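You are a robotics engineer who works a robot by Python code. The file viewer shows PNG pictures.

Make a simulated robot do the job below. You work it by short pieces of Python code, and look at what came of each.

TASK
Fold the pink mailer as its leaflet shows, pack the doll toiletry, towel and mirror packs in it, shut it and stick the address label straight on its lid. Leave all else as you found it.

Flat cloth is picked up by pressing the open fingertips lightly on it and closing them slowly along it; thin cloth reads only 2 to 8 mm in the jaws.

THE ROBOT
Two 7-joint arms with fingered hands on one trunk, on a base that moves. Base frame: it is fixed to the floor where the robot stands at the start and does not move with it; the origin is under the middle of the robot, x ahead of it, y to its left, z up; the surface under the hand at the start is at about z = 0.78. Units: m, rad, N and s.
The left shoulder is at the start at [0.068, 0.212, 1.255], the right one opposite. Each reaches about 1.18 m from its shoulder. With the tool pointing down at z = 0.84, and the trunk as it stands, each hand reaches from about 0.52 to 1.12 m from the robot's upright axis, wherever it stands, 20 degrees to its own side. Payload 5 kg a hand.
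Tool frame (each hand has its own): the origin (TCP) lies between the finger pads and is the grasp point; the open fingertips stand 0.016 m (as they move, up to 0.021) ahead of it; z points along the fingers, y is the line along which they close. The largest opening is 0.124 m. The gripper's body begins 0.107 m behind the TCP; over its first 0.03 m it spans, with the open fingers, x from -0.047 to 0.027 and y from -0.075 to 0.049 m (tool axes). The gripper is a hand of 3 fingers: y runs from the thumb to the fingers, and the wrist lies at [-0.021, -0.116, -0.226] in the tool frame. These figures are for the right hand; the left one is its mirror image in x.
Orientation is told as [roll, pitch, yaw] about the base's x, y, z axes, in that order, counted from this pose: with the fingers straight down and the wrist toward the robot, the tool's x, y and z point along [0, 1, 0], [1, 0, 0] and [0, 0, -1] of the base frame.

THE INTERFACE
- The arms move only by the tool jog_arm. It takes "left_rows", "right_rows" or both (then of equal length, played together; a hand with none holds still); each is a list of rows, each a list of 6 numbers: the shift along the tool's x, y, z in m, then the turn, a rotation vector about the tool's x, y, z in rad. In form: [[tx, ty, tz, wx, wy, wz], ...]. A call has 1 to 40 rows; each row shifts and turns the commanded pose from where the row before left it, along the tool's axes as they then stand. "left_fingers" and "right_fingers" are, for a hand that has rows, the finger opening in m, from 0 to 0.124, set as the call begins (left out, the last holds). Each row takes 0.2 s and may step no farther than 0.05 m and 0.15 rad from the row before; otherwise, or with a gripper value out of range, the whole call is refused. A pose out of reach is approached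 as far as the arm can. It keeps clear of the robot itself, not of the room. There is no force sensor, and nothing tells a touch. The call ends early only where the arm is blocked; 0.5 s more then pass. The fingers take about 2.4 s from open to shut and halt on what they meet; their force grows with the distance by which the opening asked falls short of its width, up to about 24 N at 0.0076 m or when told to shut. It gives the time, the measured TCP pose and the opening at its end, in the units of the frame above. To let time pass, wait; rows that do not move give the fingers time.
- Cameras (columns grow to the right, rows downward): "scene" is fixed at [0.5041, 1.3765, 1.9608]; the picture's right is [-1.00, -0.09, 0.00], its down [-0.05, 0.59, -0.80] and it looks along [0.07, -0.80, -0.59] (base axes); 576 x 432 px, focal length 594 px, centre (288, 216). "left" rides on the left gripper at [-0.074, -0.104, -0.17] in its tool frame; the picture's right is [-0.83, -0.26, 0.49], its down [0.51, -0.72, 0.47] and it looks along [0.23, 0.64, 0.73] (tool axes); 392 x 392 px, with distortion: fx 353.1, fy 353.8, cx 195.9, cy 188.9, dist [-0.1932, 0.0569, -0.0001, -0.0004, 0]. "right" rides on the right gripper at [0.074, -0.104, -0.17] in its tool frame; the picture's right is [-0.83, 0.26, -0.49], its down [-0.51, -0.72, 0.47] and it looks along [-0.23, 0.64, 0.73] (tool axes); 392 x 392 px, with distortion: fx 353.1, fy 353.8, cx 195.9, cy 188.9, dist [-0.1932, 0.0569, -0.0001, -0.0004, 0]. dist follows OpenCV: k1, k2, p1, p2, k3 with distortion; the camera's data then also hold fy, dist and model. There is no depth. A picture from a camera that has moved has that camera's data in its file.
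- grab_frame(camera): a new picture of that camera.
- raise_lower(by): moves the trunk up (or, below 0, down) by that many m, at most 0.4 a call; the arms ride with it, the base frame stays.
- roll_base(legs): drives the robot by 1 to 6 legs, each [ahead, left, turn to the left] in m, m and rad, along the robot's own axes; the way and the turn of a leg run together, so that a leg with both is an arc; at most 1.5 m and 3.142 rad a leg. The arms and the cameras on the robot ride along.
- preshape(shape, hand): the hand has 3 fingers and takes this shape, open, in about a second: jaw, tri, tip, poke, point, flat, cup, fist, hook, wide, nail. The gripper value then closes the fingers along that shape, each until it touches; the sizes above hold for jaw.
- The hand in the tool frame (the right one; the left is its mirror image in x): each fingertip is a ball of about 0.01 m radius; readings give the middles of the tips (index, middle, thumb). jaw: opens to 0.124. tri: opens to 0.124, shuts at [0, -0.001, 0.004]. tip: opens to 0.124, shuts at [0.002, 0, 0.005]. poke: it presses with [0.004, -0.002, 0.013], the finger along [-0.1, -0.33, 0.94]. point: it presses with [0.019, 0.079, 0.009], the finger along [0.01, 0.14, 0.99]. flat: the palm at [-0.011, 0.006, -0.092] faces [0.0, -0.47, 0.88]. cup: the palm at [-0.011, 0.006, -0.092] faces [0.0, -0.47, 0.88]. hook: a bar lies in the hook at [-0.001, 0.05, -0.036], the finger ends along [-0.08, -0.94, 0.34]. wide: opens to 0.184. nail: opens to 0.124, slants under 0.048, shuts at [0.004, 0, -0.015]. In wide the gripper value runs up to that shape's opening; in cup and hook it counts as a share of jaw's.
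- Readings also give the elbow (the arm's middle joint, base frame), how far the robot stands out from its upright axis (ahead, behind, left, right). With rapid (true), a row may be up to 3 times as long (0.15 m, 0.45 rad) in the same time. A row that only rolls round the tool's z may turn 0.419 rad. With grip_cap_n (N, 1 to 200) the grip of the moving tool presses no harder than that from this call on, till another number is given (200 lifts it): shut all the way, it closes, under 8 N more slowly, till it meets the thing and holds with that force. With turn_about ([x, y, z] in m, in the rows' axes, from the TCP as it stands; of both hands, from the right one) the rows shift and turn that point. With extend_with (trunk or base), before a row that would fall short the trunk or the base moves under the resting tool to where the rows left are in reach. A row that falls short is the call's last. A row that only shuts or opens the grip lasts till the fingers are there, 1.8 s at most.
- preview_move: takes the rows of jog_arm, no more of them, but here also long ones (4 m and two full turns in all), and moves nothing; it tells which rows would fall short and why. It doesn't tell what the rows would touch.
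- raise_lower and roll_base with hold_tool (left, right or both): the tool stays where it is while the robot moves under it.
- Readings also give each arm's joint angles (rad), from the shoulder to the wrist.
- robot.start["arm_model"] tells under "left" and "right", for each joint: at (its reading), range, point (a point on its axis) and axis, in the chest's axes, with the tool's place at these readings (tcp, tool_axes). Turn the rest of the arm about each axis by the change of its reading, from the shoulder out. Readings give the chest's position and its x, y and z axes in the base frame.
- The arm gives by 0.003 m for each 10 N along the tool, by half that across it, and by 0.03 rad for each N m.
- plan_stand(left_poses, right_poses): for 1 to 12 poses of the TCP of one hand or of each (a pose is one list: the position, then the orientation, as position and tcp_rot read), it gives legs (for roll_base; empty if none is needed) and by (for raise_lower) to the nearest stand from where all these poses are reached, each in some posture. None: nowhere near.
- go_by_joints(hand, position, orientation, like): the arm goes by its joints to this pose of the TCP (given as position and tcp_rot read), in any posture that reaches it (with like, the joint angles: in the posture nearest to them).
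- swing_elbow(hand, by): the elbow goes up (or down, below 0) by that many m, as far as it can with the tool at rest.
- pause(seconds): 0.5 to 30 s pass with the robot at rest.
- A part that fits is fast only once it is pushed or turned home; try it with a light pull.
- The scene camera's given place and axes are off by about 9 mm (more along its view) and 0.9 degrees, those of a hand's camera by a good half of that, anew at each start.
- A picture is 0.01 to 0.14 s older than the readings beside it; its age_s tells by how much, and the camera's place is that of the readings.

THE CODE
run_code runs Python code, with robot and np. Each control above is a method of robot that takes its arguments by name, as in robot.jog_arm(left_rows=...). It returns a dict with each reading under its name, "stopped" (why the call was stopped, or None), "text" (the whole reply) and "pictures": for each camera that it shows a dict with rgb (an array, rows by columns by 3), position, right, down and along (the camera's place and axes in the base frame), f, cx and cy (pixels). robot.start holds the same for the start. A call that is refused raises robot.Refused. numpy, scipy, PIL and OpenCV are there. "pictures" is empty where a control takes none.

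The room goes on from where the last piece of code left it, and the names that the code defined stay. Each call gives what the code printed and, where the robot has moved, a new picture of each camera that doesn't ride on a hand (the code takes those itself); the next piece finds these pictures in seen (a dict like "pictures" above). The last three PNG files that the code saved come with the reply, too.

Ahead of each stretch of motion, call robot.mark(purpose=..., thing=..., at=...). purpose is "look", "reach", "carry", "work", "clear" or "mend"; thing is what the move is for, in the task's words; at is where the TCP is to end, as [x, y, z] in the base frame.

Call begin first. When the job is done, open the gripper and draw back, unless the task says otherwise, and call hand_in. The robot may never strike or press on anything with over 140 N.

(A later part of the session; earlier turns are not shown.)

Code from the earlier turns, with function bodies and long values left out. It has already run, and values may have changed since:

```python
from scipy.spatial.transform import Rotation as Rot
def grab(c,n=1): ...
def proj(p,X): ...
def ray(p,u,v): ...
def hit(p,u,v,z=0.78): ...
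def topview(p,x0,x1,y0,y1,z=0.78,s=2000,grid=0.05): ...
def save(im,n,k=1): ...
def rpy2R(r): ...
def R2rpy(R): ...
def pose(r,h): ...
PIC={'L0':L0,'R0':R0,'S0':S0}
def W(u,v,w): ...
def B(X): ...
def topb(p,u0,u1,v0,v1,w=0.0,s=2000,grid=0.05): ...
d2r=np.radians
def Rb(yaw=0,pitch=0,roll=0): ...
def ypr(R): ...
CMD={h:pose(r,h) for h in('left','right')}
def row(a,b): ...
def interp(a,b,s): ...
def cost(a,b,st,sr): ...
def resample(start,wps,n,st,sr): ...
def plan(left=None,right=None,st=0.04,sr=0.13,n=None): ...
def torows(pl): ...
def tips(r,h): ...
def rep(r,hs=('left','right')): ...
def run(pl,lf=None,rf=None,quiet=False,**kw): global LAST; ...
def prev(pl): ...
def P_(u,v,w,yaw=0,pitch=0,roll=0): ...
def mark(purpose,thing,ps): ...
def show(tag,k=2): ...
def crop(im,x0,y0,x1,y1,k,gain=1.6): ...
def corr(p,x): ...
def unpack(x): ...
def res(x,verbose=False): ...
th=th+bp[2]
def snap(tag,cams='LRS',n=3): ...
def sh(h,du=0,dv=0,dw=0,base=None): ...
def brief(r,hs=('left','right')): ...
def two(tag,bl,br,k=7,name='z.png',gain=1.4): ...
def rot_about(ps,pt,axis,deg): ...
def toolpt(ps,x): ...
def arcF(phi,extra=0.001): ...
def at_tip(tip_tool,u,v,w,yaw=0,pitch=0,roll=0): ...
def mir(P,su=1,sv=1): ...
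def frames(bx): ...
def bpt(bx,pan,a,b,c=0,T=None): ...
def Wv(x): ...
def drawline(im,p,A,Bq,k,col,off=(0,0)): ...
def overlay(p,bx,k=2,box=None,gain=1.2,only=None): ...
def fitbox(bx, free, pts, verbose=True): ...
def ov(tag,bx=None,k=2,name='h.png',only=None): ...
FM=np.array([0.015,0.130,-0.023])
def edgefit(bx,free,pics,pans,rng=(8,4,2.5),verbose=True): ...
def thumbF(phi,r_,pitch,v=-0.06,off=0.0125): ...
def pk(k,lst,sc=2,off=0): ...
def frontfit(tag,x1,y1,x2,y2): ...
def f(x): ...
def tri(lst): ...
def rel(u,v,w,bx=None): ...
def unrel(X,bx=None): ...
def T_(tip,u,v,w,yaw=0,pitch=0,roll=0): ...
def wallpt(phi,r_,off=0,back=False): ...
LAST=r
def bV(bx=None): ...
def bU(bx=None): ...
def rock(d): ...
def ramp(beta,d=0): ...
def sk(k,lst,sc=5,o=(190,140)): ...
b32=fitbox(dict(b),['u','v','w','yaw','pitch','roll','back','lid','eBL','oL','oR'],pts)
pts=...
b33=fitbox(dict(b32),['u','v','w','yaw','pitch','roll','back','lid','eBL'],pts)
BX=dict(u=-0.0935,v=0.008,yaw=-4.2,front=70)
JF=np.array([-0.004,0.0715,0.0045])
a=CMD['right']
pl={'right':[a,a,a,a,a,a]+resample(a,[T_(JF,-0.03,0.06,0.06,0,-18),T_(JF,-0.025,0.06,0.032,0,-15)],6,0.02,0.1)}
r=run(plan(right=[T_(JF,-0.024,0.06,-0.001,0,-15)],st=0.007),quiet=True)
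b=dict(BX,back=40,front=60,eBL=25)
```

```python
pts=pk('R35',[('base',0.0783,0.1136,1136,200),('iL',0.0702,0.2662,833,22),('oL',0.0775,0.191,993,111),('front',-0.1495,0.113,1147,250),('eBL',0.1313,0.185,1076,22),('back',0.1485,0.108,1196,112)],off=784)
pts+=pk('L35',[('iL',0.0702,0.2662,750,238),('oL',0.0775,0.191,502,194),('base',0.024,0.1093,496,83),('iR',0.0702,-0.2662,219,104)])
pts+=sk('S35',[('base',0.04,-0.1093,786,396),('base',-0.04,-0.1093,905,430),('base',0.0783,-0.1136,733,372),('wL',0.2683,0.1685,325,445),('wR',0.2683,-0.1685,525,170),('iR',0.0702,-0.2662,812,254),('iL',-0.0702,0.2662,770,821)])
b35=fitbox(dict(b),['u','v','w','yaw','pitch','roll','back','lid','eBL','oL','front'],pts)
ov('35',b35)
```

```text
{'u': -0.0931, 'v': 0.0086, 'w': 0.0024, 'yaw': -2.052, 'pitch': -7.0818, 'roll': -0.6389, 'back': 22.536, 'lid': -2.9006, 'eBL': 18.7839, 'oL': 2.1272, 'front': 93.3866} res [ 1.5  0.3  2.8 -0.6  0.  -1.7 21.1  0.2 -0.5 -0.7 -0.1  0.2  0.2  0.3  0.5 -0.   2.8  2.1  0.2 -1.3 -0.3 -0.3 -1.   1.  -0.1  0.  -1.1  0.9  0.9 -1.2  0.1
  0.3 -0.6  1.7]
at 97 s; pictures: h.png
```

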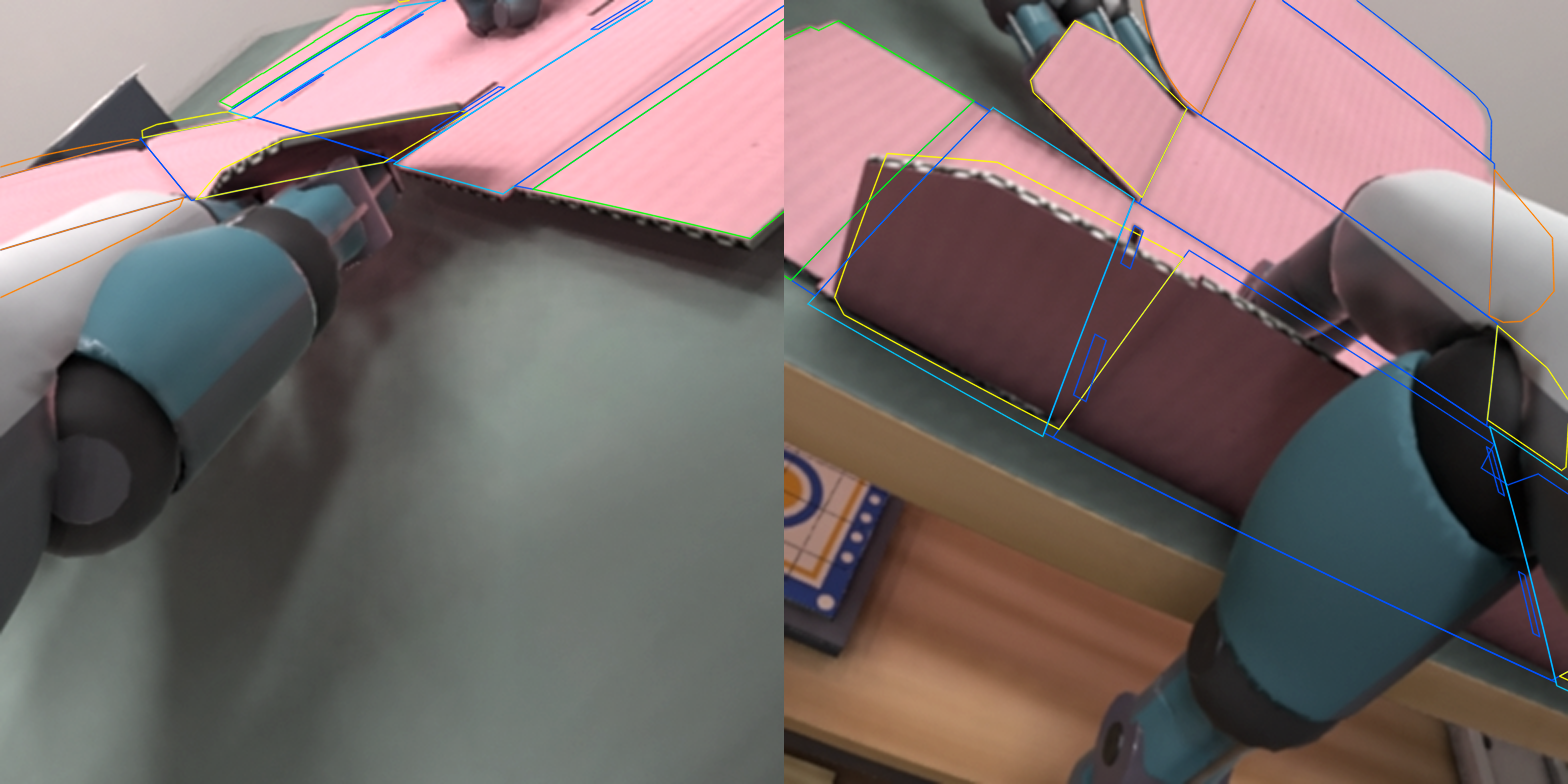

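```python
BX=dict(u=-0.094,v=0.0085,yaw=-2.8,front=68)
FI=np.array([-0.0161,0.1189,-0.030])
def backL(phi,r_=0.056,v=0.088,off=0.011,yaw=-108,pitch=-13):
    u_,w_=wallpt(phi,r_,off,True); return T_(FI,u_,v,w_,yaw,pitch)
Rr=CMD['right']
Lp=[CMD['left'],CMD['left'],backL(33,0.046,0.096,pitch=-15),backL(40,0.052,0.093,pitch=-15)]+[backL(p) for p in (50,61,72,83,94,104)]
pl={'left':Lp,'right':[sh('right',dw=-0.012*min(1,(i+1)/2),base=Rr) for i in range(len(Lp))]}
x=prev(pl); assert 'every row' in x['text']
mark('work','pink mailer back wall',backL(150))
r=run(pl,quiet=True); brief(r); snap('36'); b=dict(BX,back=92,eBL=15); ov('36',b); save(overlay(PIC['S36'],b,5,(190,120,420,310),1.0),'z.png')
print(unrel(tips(r,'right')),unrel(tips(r,'left')))
```

```text
every row is in reach
left fingertips at the last pose, as now bent (base frame): [[0.538, -0.046, 0.837], [0.556, -0.076, 0.836], [0.542, 0.019, 0.855]]
right fingertips at the last pose, as now bent (base frame): [[0.441, -0.033, 0.769], [0.435, -0.058, 0.77], [0.306, 0.004, 0.734]]
l cmd [0.0371 0.1891 0.0025] err [ 1.4 -0.   3.5] rot [0.  0.6 1.2] o 0.0001 ft [[-12.3, 117.9, -28.1], [15.1, 131.9, -24.2], [-50.9, 70.1, -58.2]] w [60.4 59.5 79.1]
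r cmd [-0.1828  0.0787 -0.0272] err [ 2.6  0.5 18.2] rot [-0.4 -4.8 -0.3] o 0.1183 ft [[8.5, 70.8, 4.3], [-15.6, 74.6, 4.2], [0.2, -72.1, 2.3]] w [ 11.   12.4 -35.6]
[[-0.0213  0.0729  0.011 ]
 [-0.0184  0.0487  0.0124]
 [-0.1566  0.0686 -0.0356]] [[0.081  0.0865 0.0604]
 [0.103  0.0647 0.0595]
 [0.0596 0.1487 0.0791]]
at 99 s; pictures: scene, h.png, z.png
```

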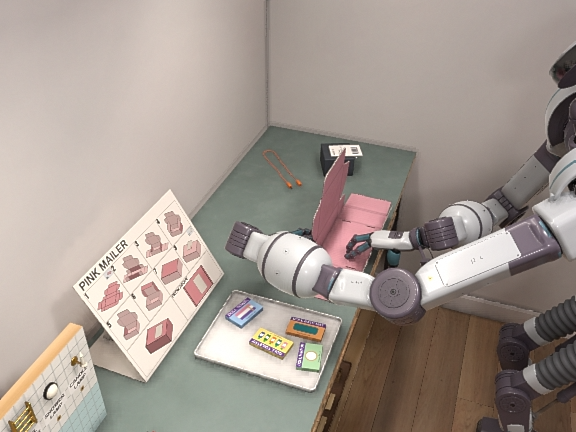

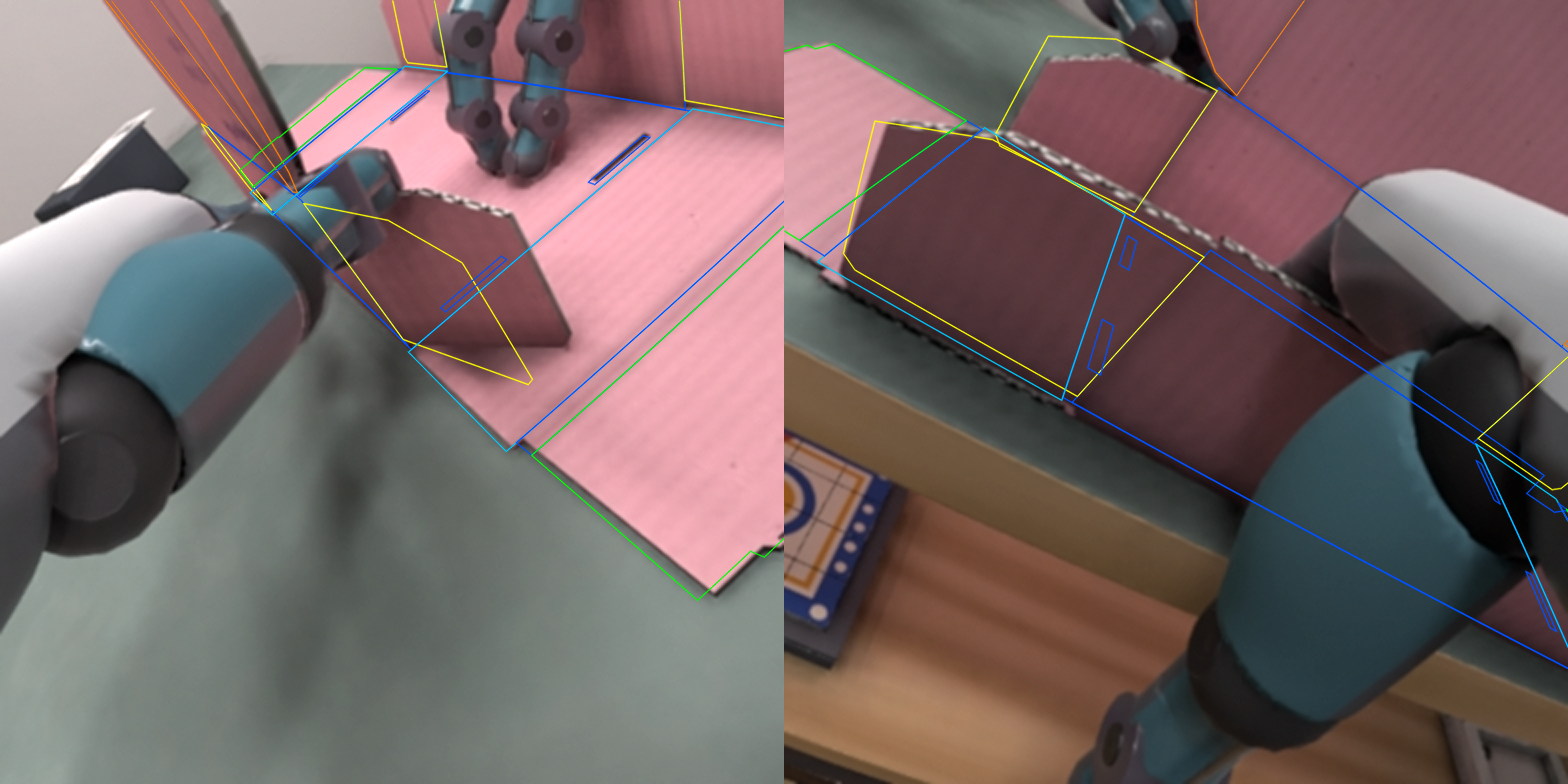

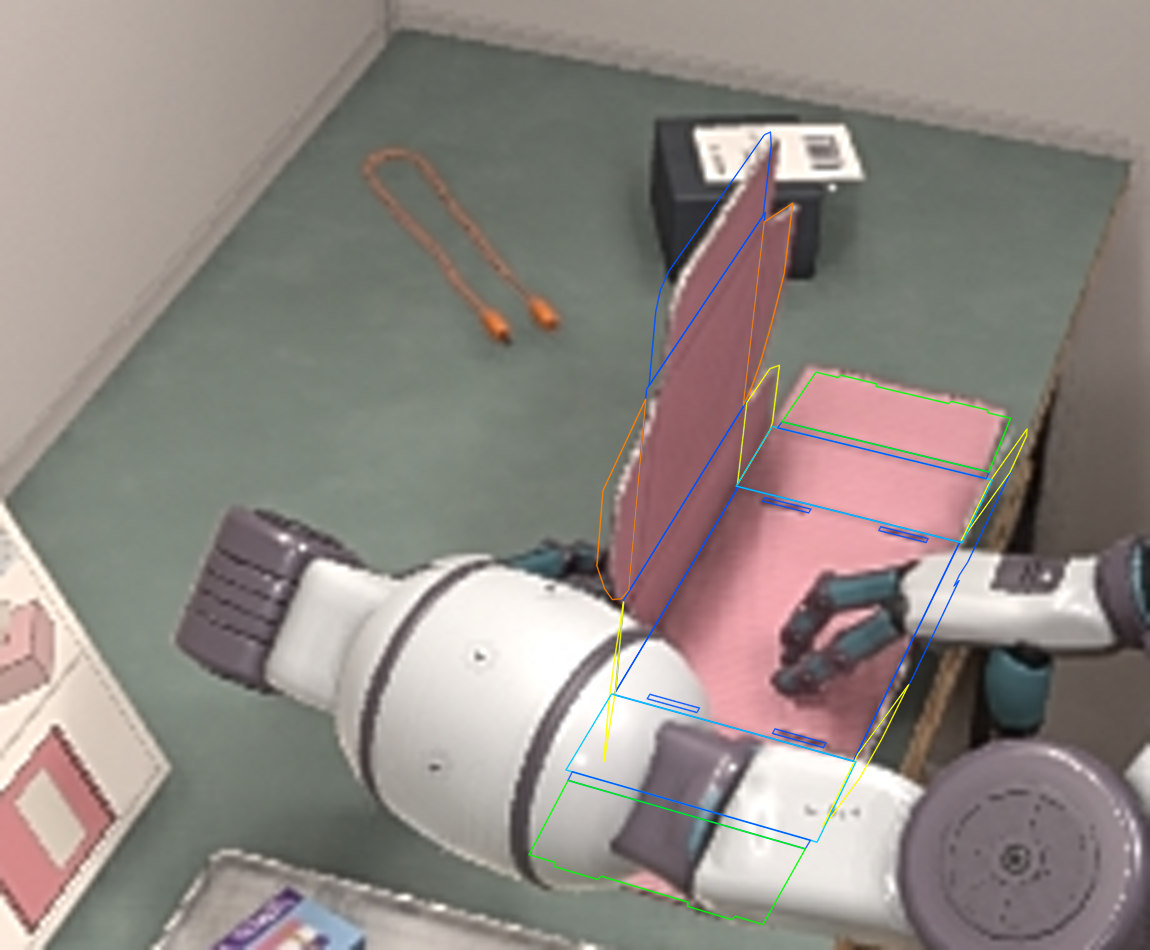

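```python
snap('36',n=8)
BX=edgefit(dict(BX),['u','v','yaw'],['S36','L36','R36'],['oL','iL','oR','iR','bL'],rng=(4,3,2.5))
pts=pk('L36',[('eBL',0.1313,0.185,512,213),('eBL',0.084,0.185,571,335)])+pk('R36',[('eBL',0.1313,0.185,1045,61),('back',0.1485,0.108,1216,92)],off=784)+sk('S36',[('wR',0.2683,-0.1685,795,206),('tuck',0.364,-0.083,772,136)],o=(190,120))
b36=fitbox(dict(BX,back=93,eBL=35),['back','eBL','lid'],pts)
save(np.hstack([overlay(PIC['L36'],None,5,(140,50,300,200),1.5),overlay(PIC['R36'],None,5,(100,0,260,150),1.7)]),'z.png'); ov('36',b36)
print(bpt(b36,'eBL',0.08,0.181),bpt(b36,'eBL',0.1437,0.16),tips(LAST,'left'))
```

```text
{'u': -0.0916, 'v': 0.009, 'yaw': -1.5748} n 103 med res 1.65
{'back': 94.328, 'eBL': 30.423, 'lid': -0.4855} res [ 1.   0.1  0.1  0.1  1.1 -2.5  4.3  0.6 -0.4 -0.1  0.1  0.6]
[-0.0455  0.1795  0.0036] [-0.0402  0.1612  0.0679] [[-0.0089  0.0909  0.0604]
 [ 0.0121  0.068   0.0595]
 [-0.0272  0.1541  0.0791]]
at 99 s; pictures: z.png, h.png
```

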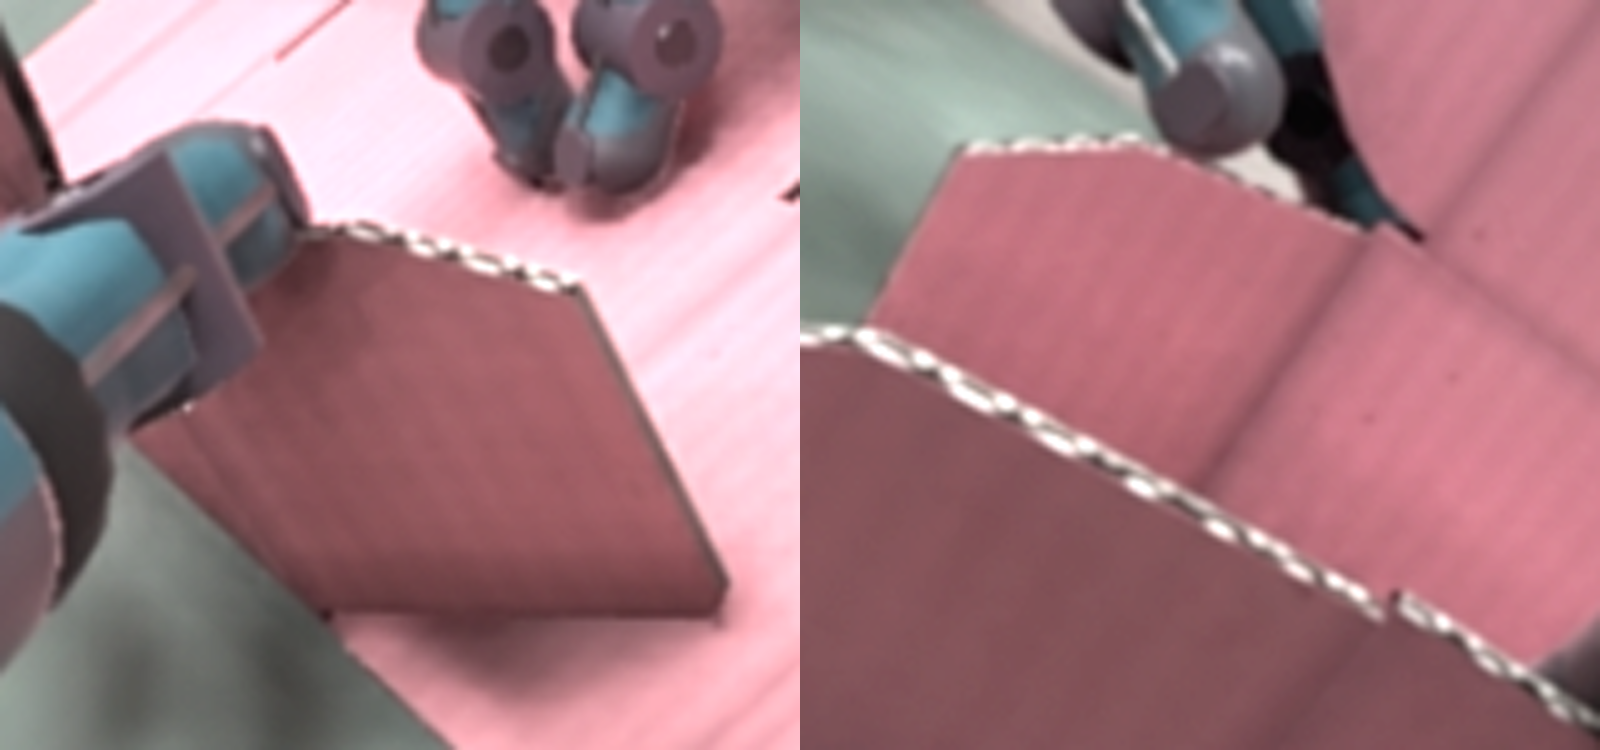

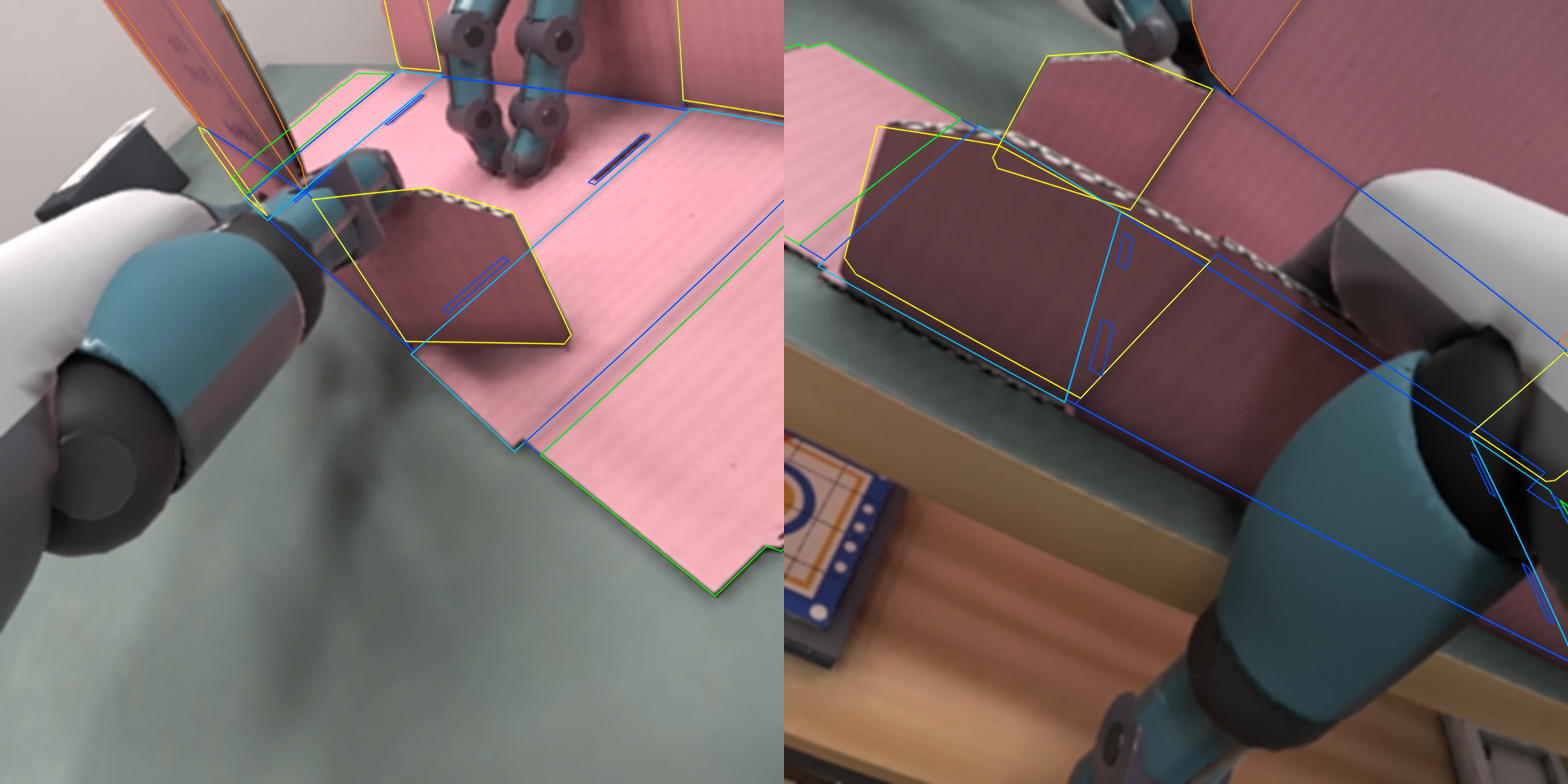

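```python
HAX=np.array([0,0.8,0.6])
def backH(phi,r_,yaw,pron,v=0.086,off=0.011,pitch=-13,kap=1.0):
    R=Rb(yaw+BX['yaw'],pitch,0); R=R@Rot.from_rotvec(-HAX*d2r(pron)).as_matrix()
    R=Rot.from_rotvec(-bV()*d2r((phi-90)*kap)).as_matrix()@R
    u_,w_=wallpt(phi,r_,off,True); return (Wv(rel(u_,v,w_))-R@FI,R)
FT=np.array([-0.0509,0.0696,-0.0584])
for a in [(90,0.056,-108,0),(90,0.056,-70,0),(90,0.048,-70,25),(90,0.048,-106,25),(120,0.05,-106,25),(150,0.052,-106,25)]:
    ps=backH(*a); print(a,'thumb',unrel(B(toolpt(ps,FT))),'mid',unrel(B(toolpt(ps,FM))),'wrist',unrel(B(toolpt(ps,[0.021,-0.116,-0.226]))).round(3),'cam',unrel(B(toolpt(ps,[-0.074,-0.104,-0.17]))).round(3))
pl=plan(left=[backH(90,0.058,-100,0),backH(86,0.058,-70,0),backH(88,0.048,-70,25),backH(92,0.048,-106,25),backH(120,0.05,-106,25),backH(155,0.052,-106,25,kap=0.7)],sr=0.14); x=prev(pl)
```

```text
(90, 0.056, -108, 0) thumb [0.0707 0.1485 0.0741] mid [0.1127 0.0646 0.0532] wrist [0.207 0.334 0.196] cam [0.109 0.34  0.144]
(90, 0.056, -70, 0) thumb [0.0357 0.1252 0.0741] mid [0.1205 0.085  0.0532] wrist [0.029 0.355 0.196] cam [-0.052  0.3    0.144]
(90, 0.048, -70, 25) thumb [0.0381 0.1195 0.0801] mid [0.1163 0.0892 0.0331] wrist [0.029 0.363 0.172] cam [-0.052  0.289  0.16 ]
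(90, 0.048, -106, 25) thumb [0.0672 0.1418 0.0801] mid [0.1126 0.0713 0.0331] wrist [0.203 0.344 0.172] cam [0.093 0.332 0.16 ]
(120, 0.05, -106, 25) thumb [0.0281 0.1418 0.0669] mid [0.0909 0.0713 0.0489] wrist [0.1   0.344 0.214] cam [0.011 0.332 0.149]
(150, 0.052, -106, 25) thumb [0.     0.1418 0.0352] mid [0.0635 0.0713 0.051 ] wrist [-0.012  0.344  0.199] cam [-0.056  0.332  0.098]
every row is in reach
left fingertips at the last pose, as now bent (base frame): [[0.505, -0.036, 0.814], [0.524, -0.058, 0.822], [0.482, 0.029, 0.821]]
at 99 s; pictures: scene
```

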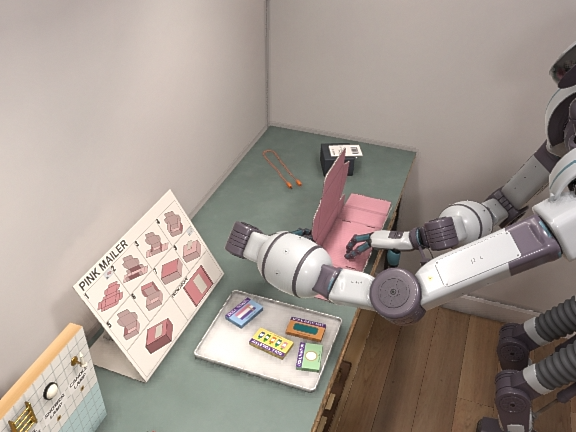

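```python
for a in [(90,0.048,-62,15,0.086,0.026),(90,0.048,-62,-20,0.086,0.026),(90,0.05,-103,-22),(90,0.05,-107,-22),(120,0.05,-105,-22),(150,0.052,-105,-22)]:
    ps=backH(*a); print(a,'thumb',unrel(B(toolpt(ps,FT))),'mid',unrel(B(toolpt(ps,FM))),'wrist',unrel(B(toolpt(ps,[0.021,-0.116,-0.226]))).round(3),'cam',unrel(B(toolpt(ps,[-0.074,-0.104,-0.17]))).round(3))
pl=plan(left=[backH(96,0.052,-102,10),backH(92,0.048,-85,15,off=0.014),backH(92,0.048,-62,15,off=0.026)],sr=0.14); x=prev(pl)
assert 'every row' in x['text']
r=run(pl,quiet=True); brief(r); snap('37'); ov('37',None)
print(unrel(tips(r,'left')))
```

```text
(90, 0.048, -62, 15, 0.086, 0.026) thumb [0.047  0.1141 0.0745] mid [0.133  0.0922 0.0378] wrist [0.007 0.349 0.178] cam [-0.066  0.271  0.15 ]
(90, 0.048, -62, -20, 0.086, 0.026) thumb [0.0475 0.1239 0.0556] mid [0.1353 0.0848 0.0548] wrist [0.002 0.337 0.198] cam [-0.06   0.29   0.119]
(90, 0.05, -103, -22) thumb [0.0714 0.1507 0.0566] mid [0.1109 0.063  0.0578] wrist [0.175 0.341 0.201] cam [0.1   0.346 0.119]
(90, 0.05, -107, -22) thumb [0.076  0.1516 0.0566] mid [0.1092 0.0614 0.0578] wrist [0.193 0.334 0.201] cam [0.119 0.345 0.119]
(120, 0.05, -105, -22) thumb [0.0465 0.1512 0.0481] mid [0.0774 0.0621 0.0672] wrist [0.069 0.337 0.228] cam [0.046 0.346 0.12 ]
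(150, 0.052, -105, -22) thumb [0.0254 0.1512 0.0281] mid [0.0426 0.0621 0.0601] wrist [-0.045  0.337  0.196] cam [-0.011  0.346  0.09 ]
every row is in reach
left fingertips at the last pose, as now bent (base frame): [[0.568, -0.052, 0.828], [0.597, -0.057, 0.821], [0.518, -0.011, 0.854]]
l cmd [-0.0438  0.1862 -0.0085] err [-0.4  1.7  3. ] rot [-0.1  0.5  0.4] o 0.1187 ft [[-14.0, 117.9, -29.4], [15.1, 131.9, -24.2], [-50.9, 70.1, -58.2]] w [51.8 43.6 76.5]
r cmd [-0.1828  0.0787 -0.0272] err [ 3.7 -1.6 17.9] rot [-0.5 -4.9 -0.3] o 0.1183 ft [[8.4, 69.6, 5.2], [-16.0, 72.1, 5.2], [0.2, -72.1, 2.3]] w [  9.5  10.4 -36.1]
[[0.1022 0.09   0.0518]
 [0.1337 0.0936 0.0436]
 [0.0455 0.1156 0.0765]]
at 102 s; pictures: scene, h.png
```

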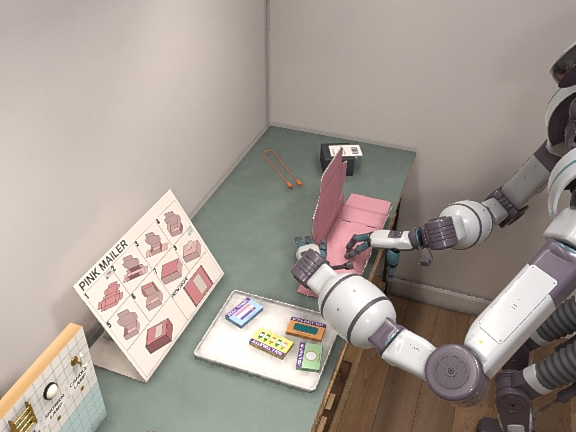

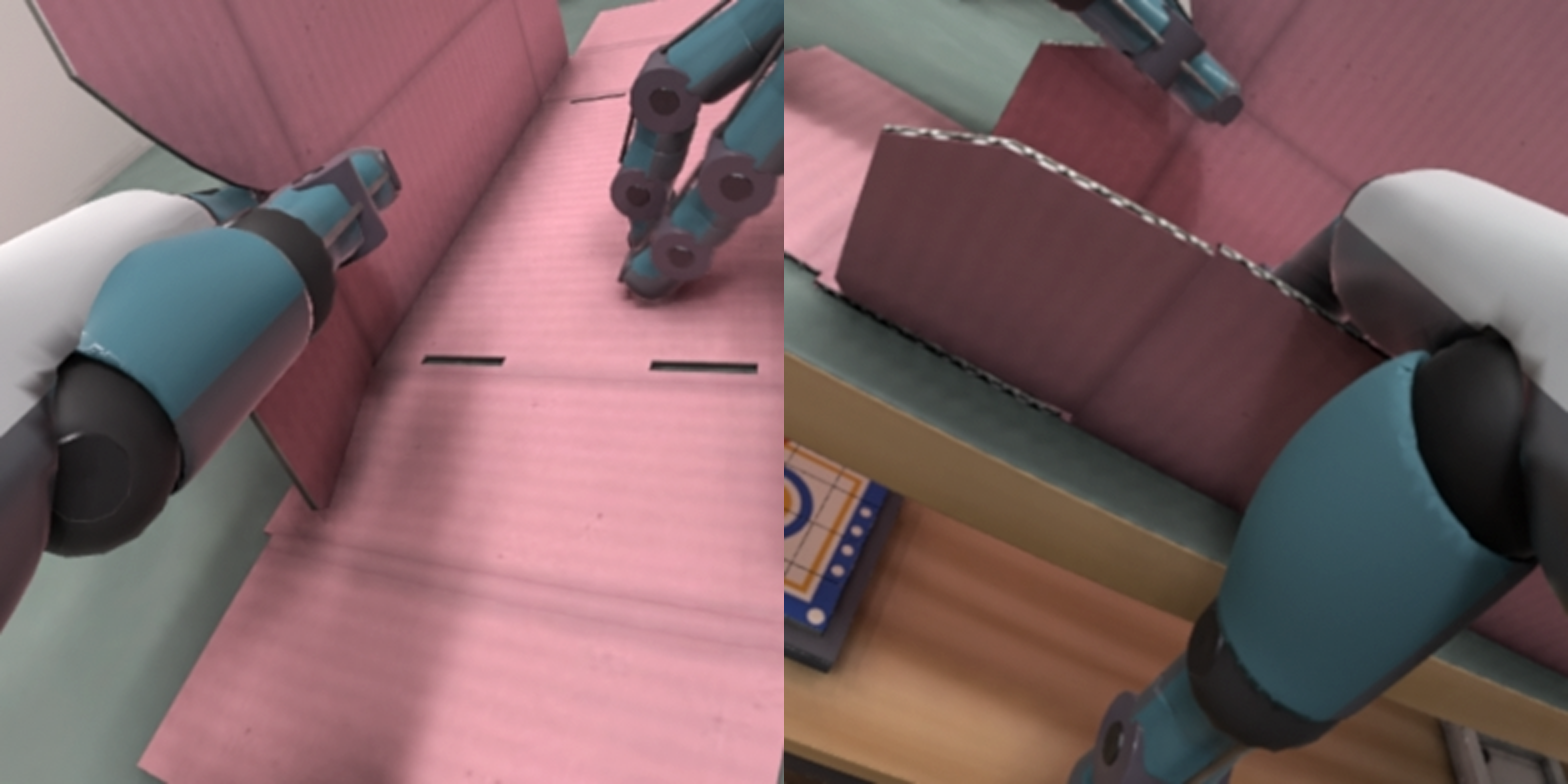

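```python
pl=plan(left=[backH(90,0.05,-66,-15,off=0.023),backH(90,0.052,-80,-22,off=0.015),backH(94,0.053,-95,-22),backH(105,0.054,-96,-22),backH(118,0.054,-97,-22,kap=0.8),backH(130,0.054,-98,-22,kap=0.8)],sr=0.13,st=0.02); x=prev(pl)
assert 'every row' in x['text']
r=run(pl,quiet=True); brief(r); snap('38'); b=dict(BX,back=120); ov('38',b); save(overlay(PIC['S38'],b,5,(190,120,420,310),1.0),'z.png')
print(unrel(tips(r,'left')))
```

```text
every row is in reach
left fingertips at the last pose, as now bent (base frame): [[0.518, -0.041, 0.833], [0.527, -0.065, 0.85], [0.514, 0.026, 0.823]]
l cmd [0.0412 0.1873 0.0468] err [1.2 2.1 2.3] rot [0.1 0.2 0.5] o 0.0001 ft [[-16.5, 118.4, -30.3], [15.1, 131.9, -24.2], [-51.3, 69.4, -57.5]] w [52.4 72.2 44.9]
r cmd [-0.1828  0.0787 -0.0272] err [ 3.7 -1.9 17.9] rot [-0.5 -4.9 -0.3] o 0.1166 ft [[8.4, 71.0, 3.1], [-15.0, 72.6, 5.3], [0.2, -72.1, 2.3]] w [ 12.   10.5 -36.1]
[[0.0514 0.0881 0.0524]
 [0.0689 0.0653 0.0722]
 [0.0309 0.1504 0.0449]]
at 106 s; pictures: scene, h.png, z.png
```

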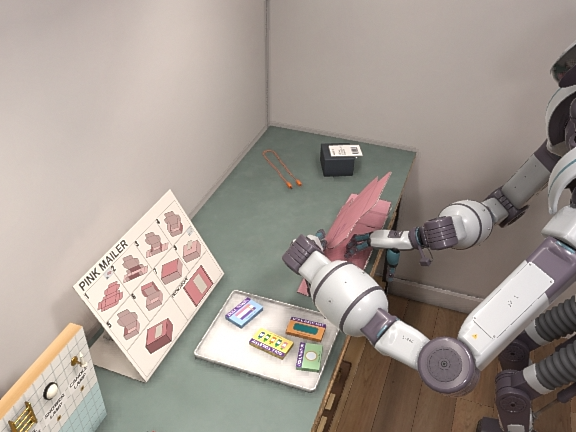

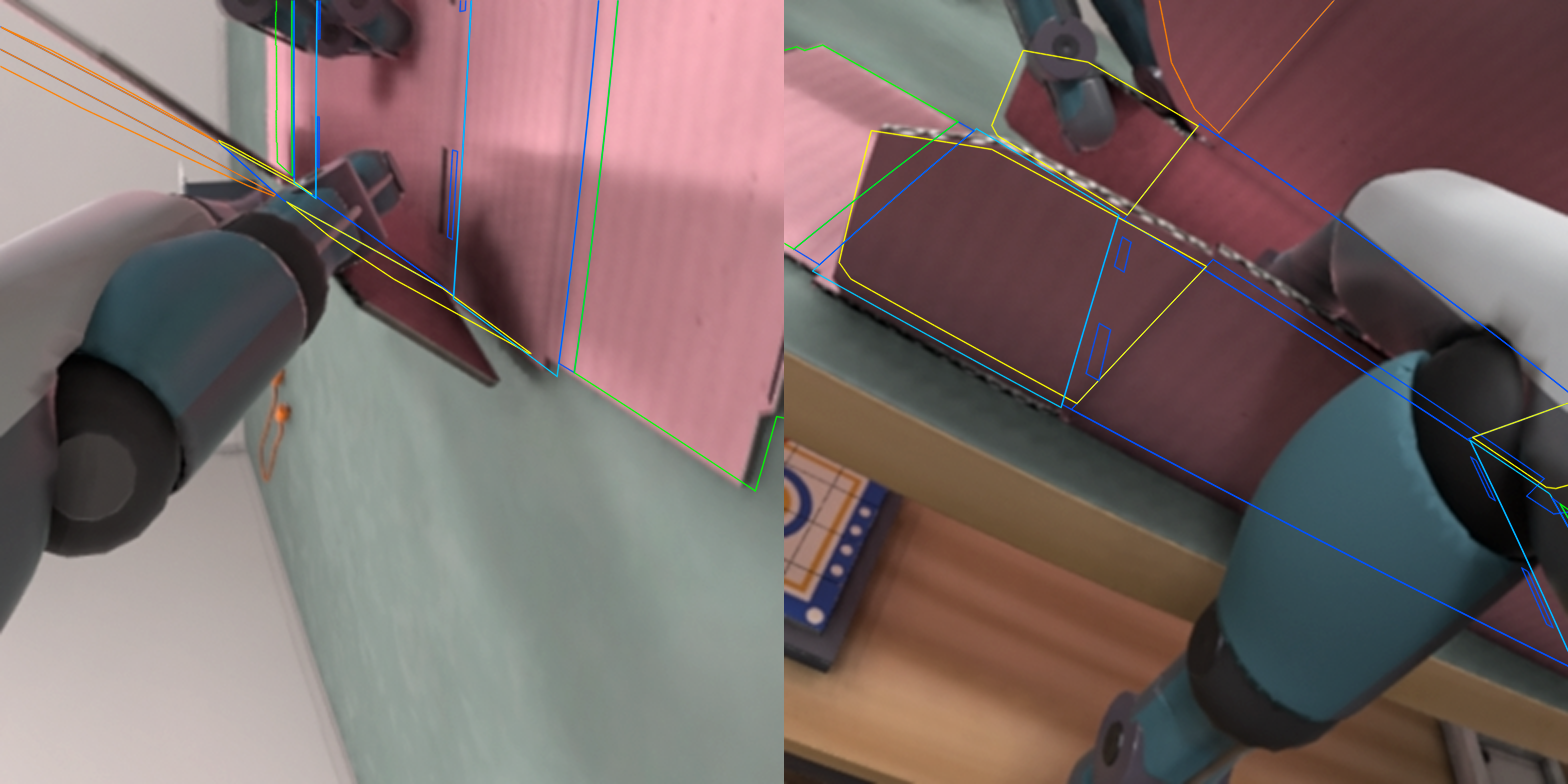

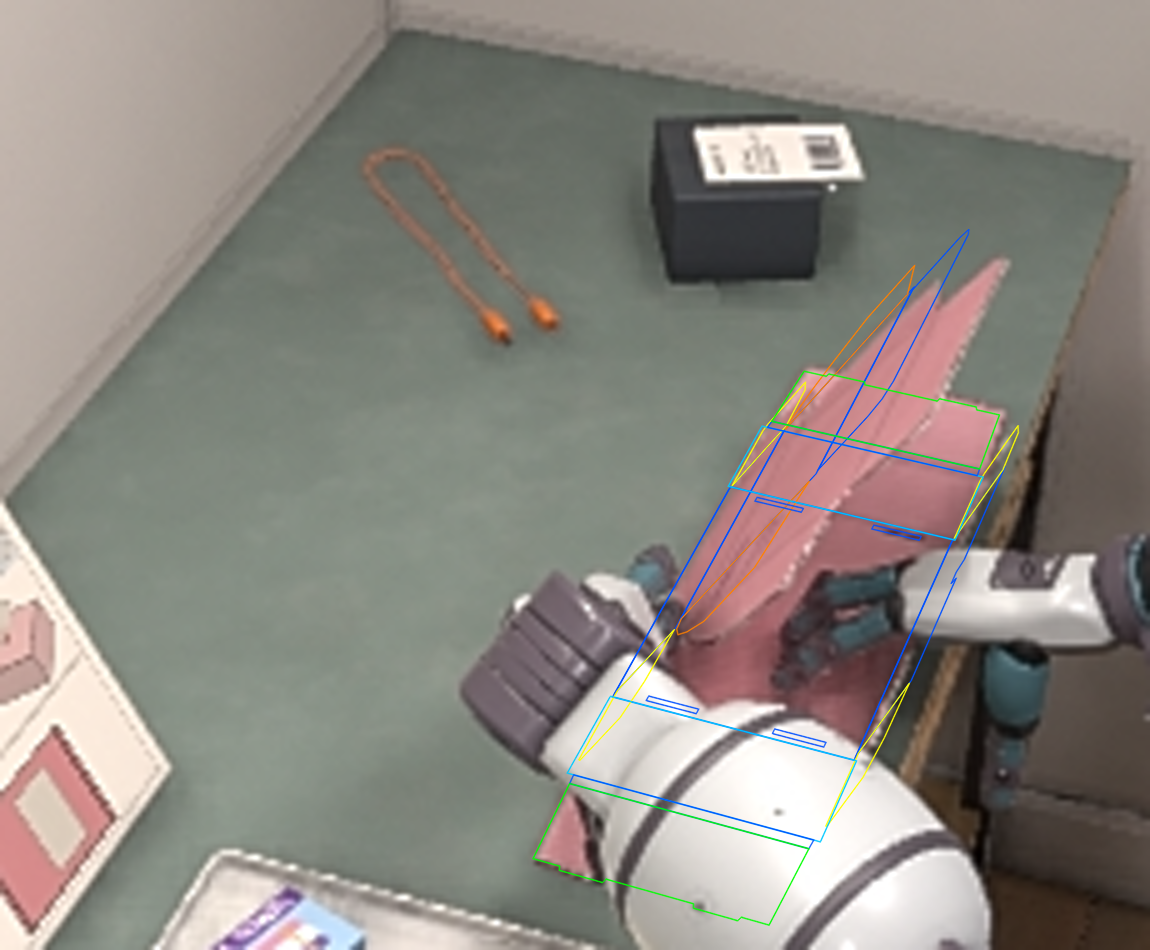

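```python
pl={'left':[backH(p,0.054,-98,-22,kap=0.8-0.2*(p-130)/28) for p in (138,146,152,157)]}
r=run(pl,quiet=True); brief(r); snap('39'); b=dict(BX,back=150); ov('39',b,name='h2.png'); save(overlay(PIC['S39'],b,5,(190,120,420,310),1.0),'z2.png')
print(unrel(tips(r,'left')))
```

```text
l cmd [0.0217 0.1878 0.0414] err [2.5 3.5 6.3] rot [-1.2  1.1  0.5] o 0.1191 ft [[-13.0, 116.7, -29.6], [15.1, 131.9, -24.2], [-51.3, 68.7, -56.5]] w [45.  64.8 30.3]
r cmd [-0.1828  0.0787 -0.0272] err [ 3.8 -1.6 17.9] rot [-0.5 -4.9 -0.1] o 0.1166 ft [[8.4, 71.0, 3.1], [-16.2, 71.9, 4.6], [0.2, -72.1, 2.3]] w [ 12.   10.9 -36.1]
[[0.0363 0.0899 0.045 ]
 [0.0481 0.0671 0.0648]
 [0.0153 0.1518 0.0303]]
at 110 s; pictures: scene, h2.png, z2.png
```

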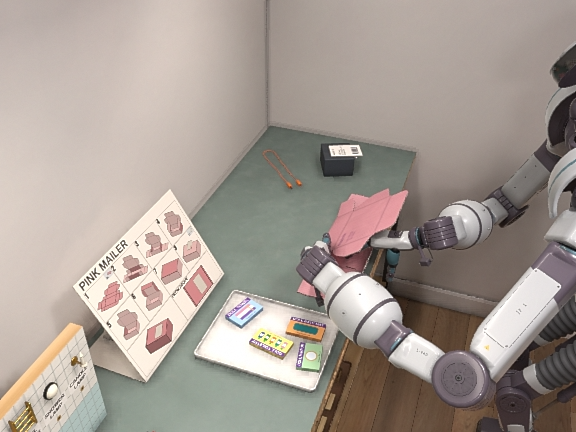

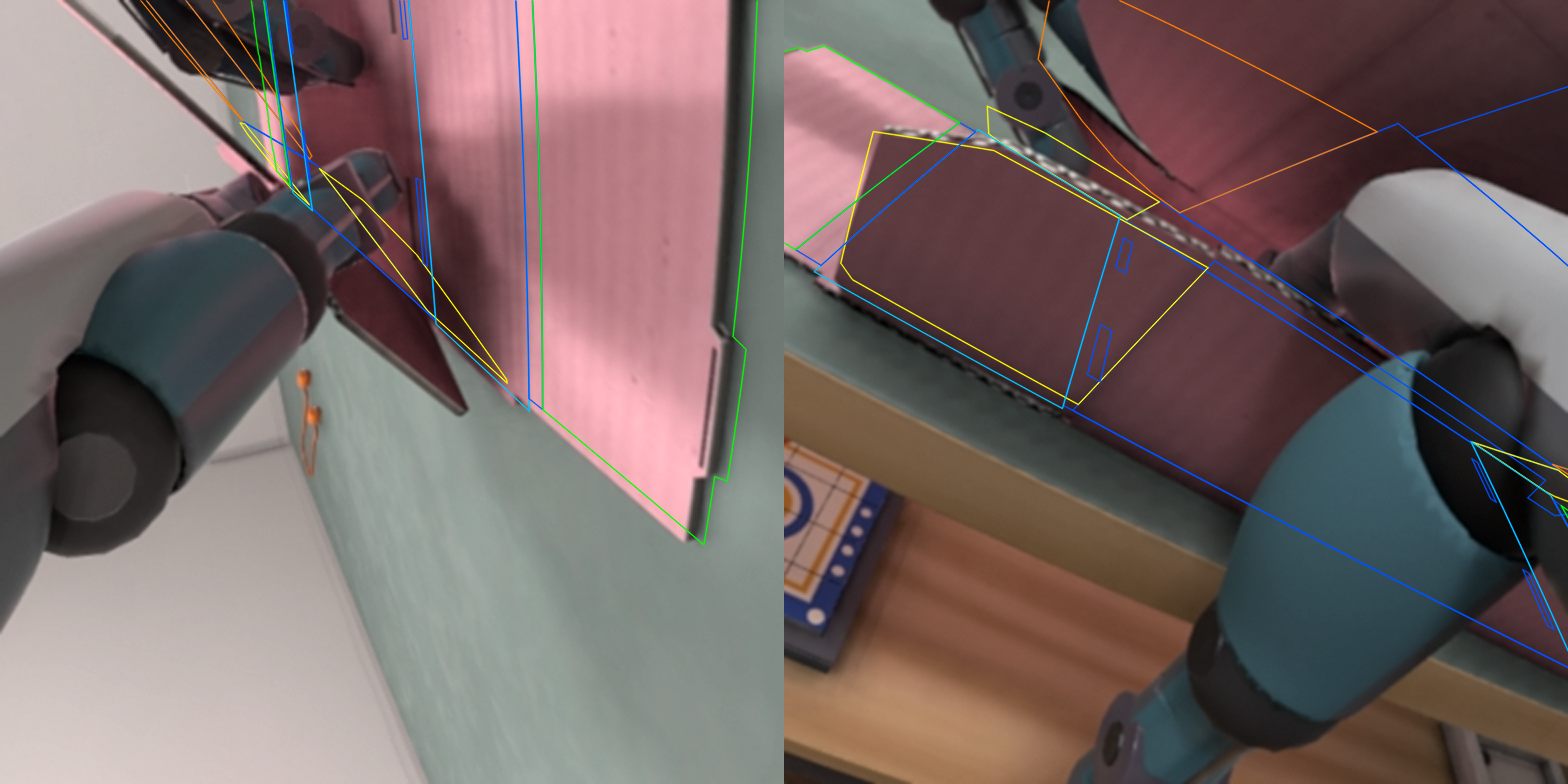

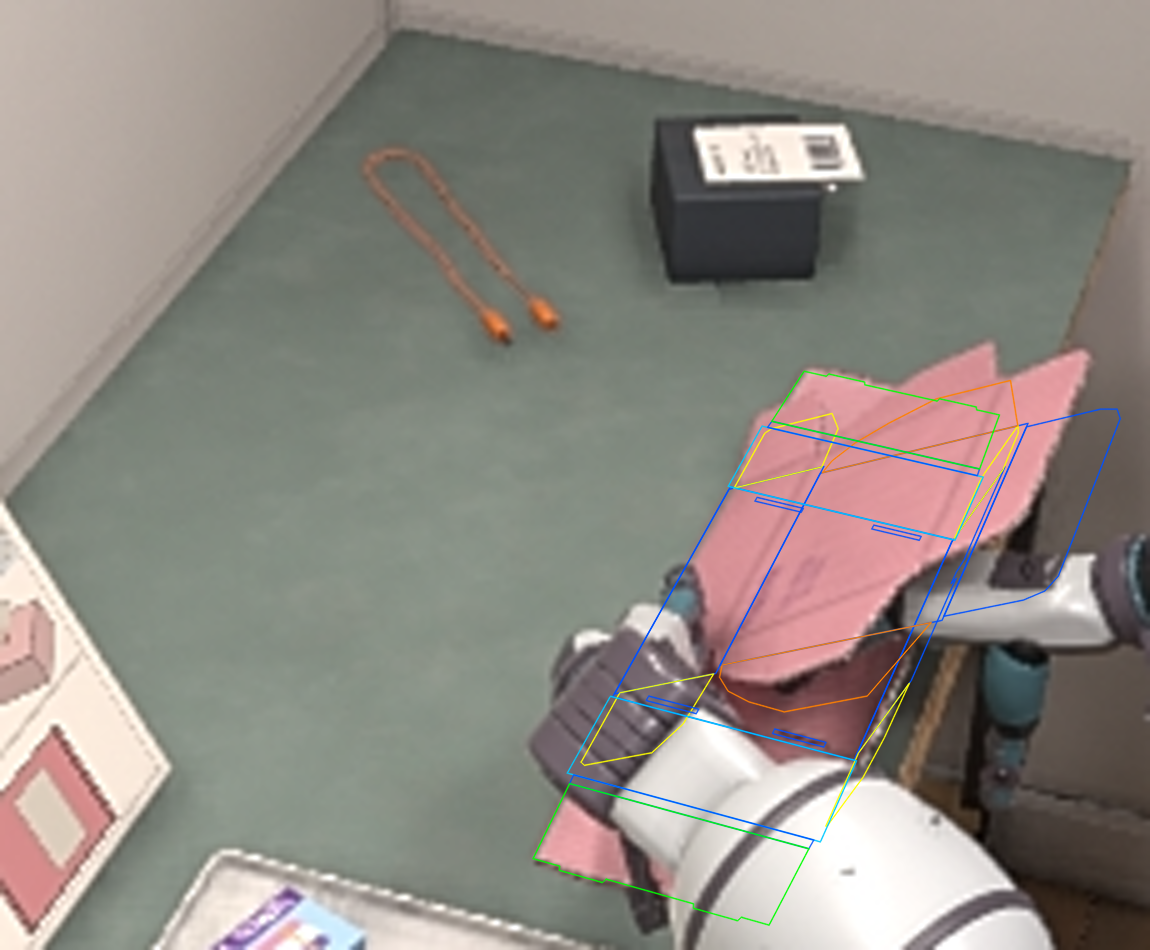

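```python
pl={'left':[backH(p,0.054,-98,-22,kap=0.8-0.2*max(0,p-130)/28) for p in (147,136,124,112,102)]}
r=run(pl,quiet=True); brief(r)
def basepose(r):
    x,y,h=r['robot x, y, heading']; return np.array([x,y,0]),Rot.from_euler('z',h).as_matrix()
def roll(legs,**kw):
    global LAST
    r0=LAST; r=robot.roll_base(legs=legs,**kw); LAST=r
    hold=kw.get('hold_tool')
    p0,R0=basepose(r0);p1,R1=basepose(r); Q=R1@R0.T
    for h in CMD:
        if hold in(h,'both'): continue
        CMD[h]=(p1+Q@(CMD[h][0]-p0),Q@CMD[h][1])
    if r['stopped']: print('!!! STOPPED',r['stopped'])
    print('base',B(p0)[:2],'->',B(p1)[:2],np.degrees(r['robot x, y, heading'][2]-th)); return r
mark('carry','pink mailer',sh('right',du=-0.07))
r=roll([[-0.07,0.0,0.0]]); rep(r); brief(r)
snap('40'); b=dict(BX,u=BX['u']-0.07,back=97); ov('40',b); save(overlay(PIC['S40'],b,5,(210,120,440,310),1.0),'z.png')
```

```text
Traceback (most recent call last):
  File "code56", line 3, in <module>
    r=run(pl,quiet=True); brief(r)
  File "code6", line 50, in run
    r=robot.jog_arm(**k,**kw); LAST=r; LOG.append(r)
Refused: row 4 steps farther than a row can; nothing moved
at 112 s; pictures: scene
```

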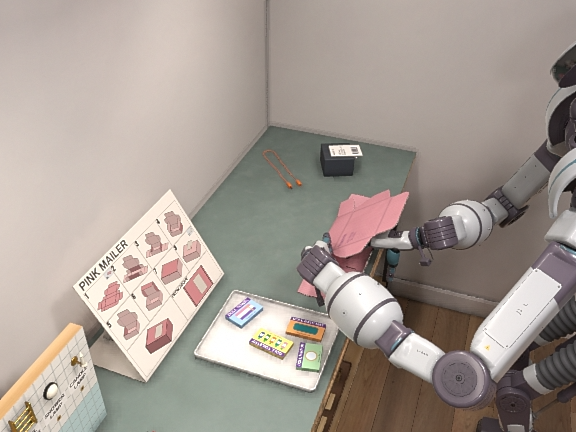

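```python
pl=plan(left=[backH(p,0.054,-98,-22,kap=0.8-0.2*max(0,p-130)/28) for p in (147,136,124,112,102)],sr=0.14)
r=run(pl,quiet=True); brief(r)
def basepose(r):
    x,y,h=r['robot x, y, heading']; return np.array([x,y,0]),Rot.from_euler('z',h).as_matrix()
def roll(legs,**kw):
    global LAST
    r0=LAST; r=robot.roll_base(legs=legs,**kw); LAST=r
    hold=kw.get('hold_tool')
    p0,R0=basepose(r0);p1,R1=basepose(r); Q=R1@R0.T
    for h in CMD:
        if hold in(h,'both'): continue
        CMD[h]=(p1+Q@(CMD[h][0]-p0),Q@CMD[h][1])
    if r['stopped']: print('!!! STOPPED',r['stopped'])
    print('base',B(p0)[:2],'->',B(p1)[:2],np.degrees(r['robot x, y, heading'][2]-th)); return r
mark('carry','pink mailer',sh('right',du=-0.07))
r=roll([[-0.07,0.0,0.0]]); rep(r); brief(r)
snap('40'); b=dict(BX,u=BX['u']-0.07,back=97); ov('40',b); save(overlay(PIC['S40'],b,5,(210,120,440,310),1.0),'z.png')
```

```text
l cmd [0.0599 0.1867 0.0239] err [ 2.   1.  -0.7] rot [-0.3  0.   0.3] o 0.1191 ft [[-15.1, 117.3, -27.5], [15.1, 131.9, -24.2], [-53.3, 68.5, -58.5]] w [54.5 68.3 56.4]
r cmd [-0.1828  0.0787 -0.0272] err [ 2.7 -0.9 19. ] rot [-0.3 -5.  -0.2] o 0.1162 ft [[8.4, 71.0, 3.1], [-15.3, 71.2, 4.6], [0.2, -72.1, 2.3]] w [ 13.2  11.8 -35. ]
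base [-0.7502  0.0467] -> [-0.8198  0.0484] 1.5805345738001249
t 117.9 stopped None
left [-0.0081  0.1857  0.0228] [-113.9   -7.2   29.5] err mm [ 1.4 -2.  -1.1] deg 0.4 open 0.1191 elbow [-0.45  0.5   0.2 ] q [1.251, 0.569, -0.791, 1.297, 1.707, -1.216, -1.84]
   tips [[-0.0862, 0.0916, 0.0623], [-0.0585, 0.0688, 0.0675], [-0.1036, 0.156, 0.0552]]
right [-0.2485  0.0771 -0.0059] [ -4.  -20.2  -0.3] err mm [ 3.9 -2.8 21.3] deg 5.2 open 0.1159 elbow [-0.61 -0.32  0.05] q [0.71, 0.407, -1.004, 2.162, -0.464, -1.522, 1.11]
   tips [[-0.1812, 0.0812, 0.0144], [-0.185, 0.0574, 0.0127], [-0.3152, 0.082, -0.033]]
l cmd [-0.0095  0.1876  0.0239] err [ 1.4 -2.  -1.1] rot [-0.1 -0.   0.4] o 0.1191 ft [[-16.9, 121.6, -37.8], [15.1, 131.9, -24.2], [-53.7, 69.3, -57.9]] w [62.3 67.5 55.2]
r cmd [-0.2524  0.0799 -0.0272] err [ 3.9 -2.8 21.3] rot [-0.7 -5.2  0.1] o 0.1159 ft [[8.9, 69.7, 4.0], [-15.1, 67.1, 5.0], [0.2, -72.1, 2.3]] w [ 14.4  12.7 -33. ]
at 119 s; pictures: scene, h.png, z.png
```

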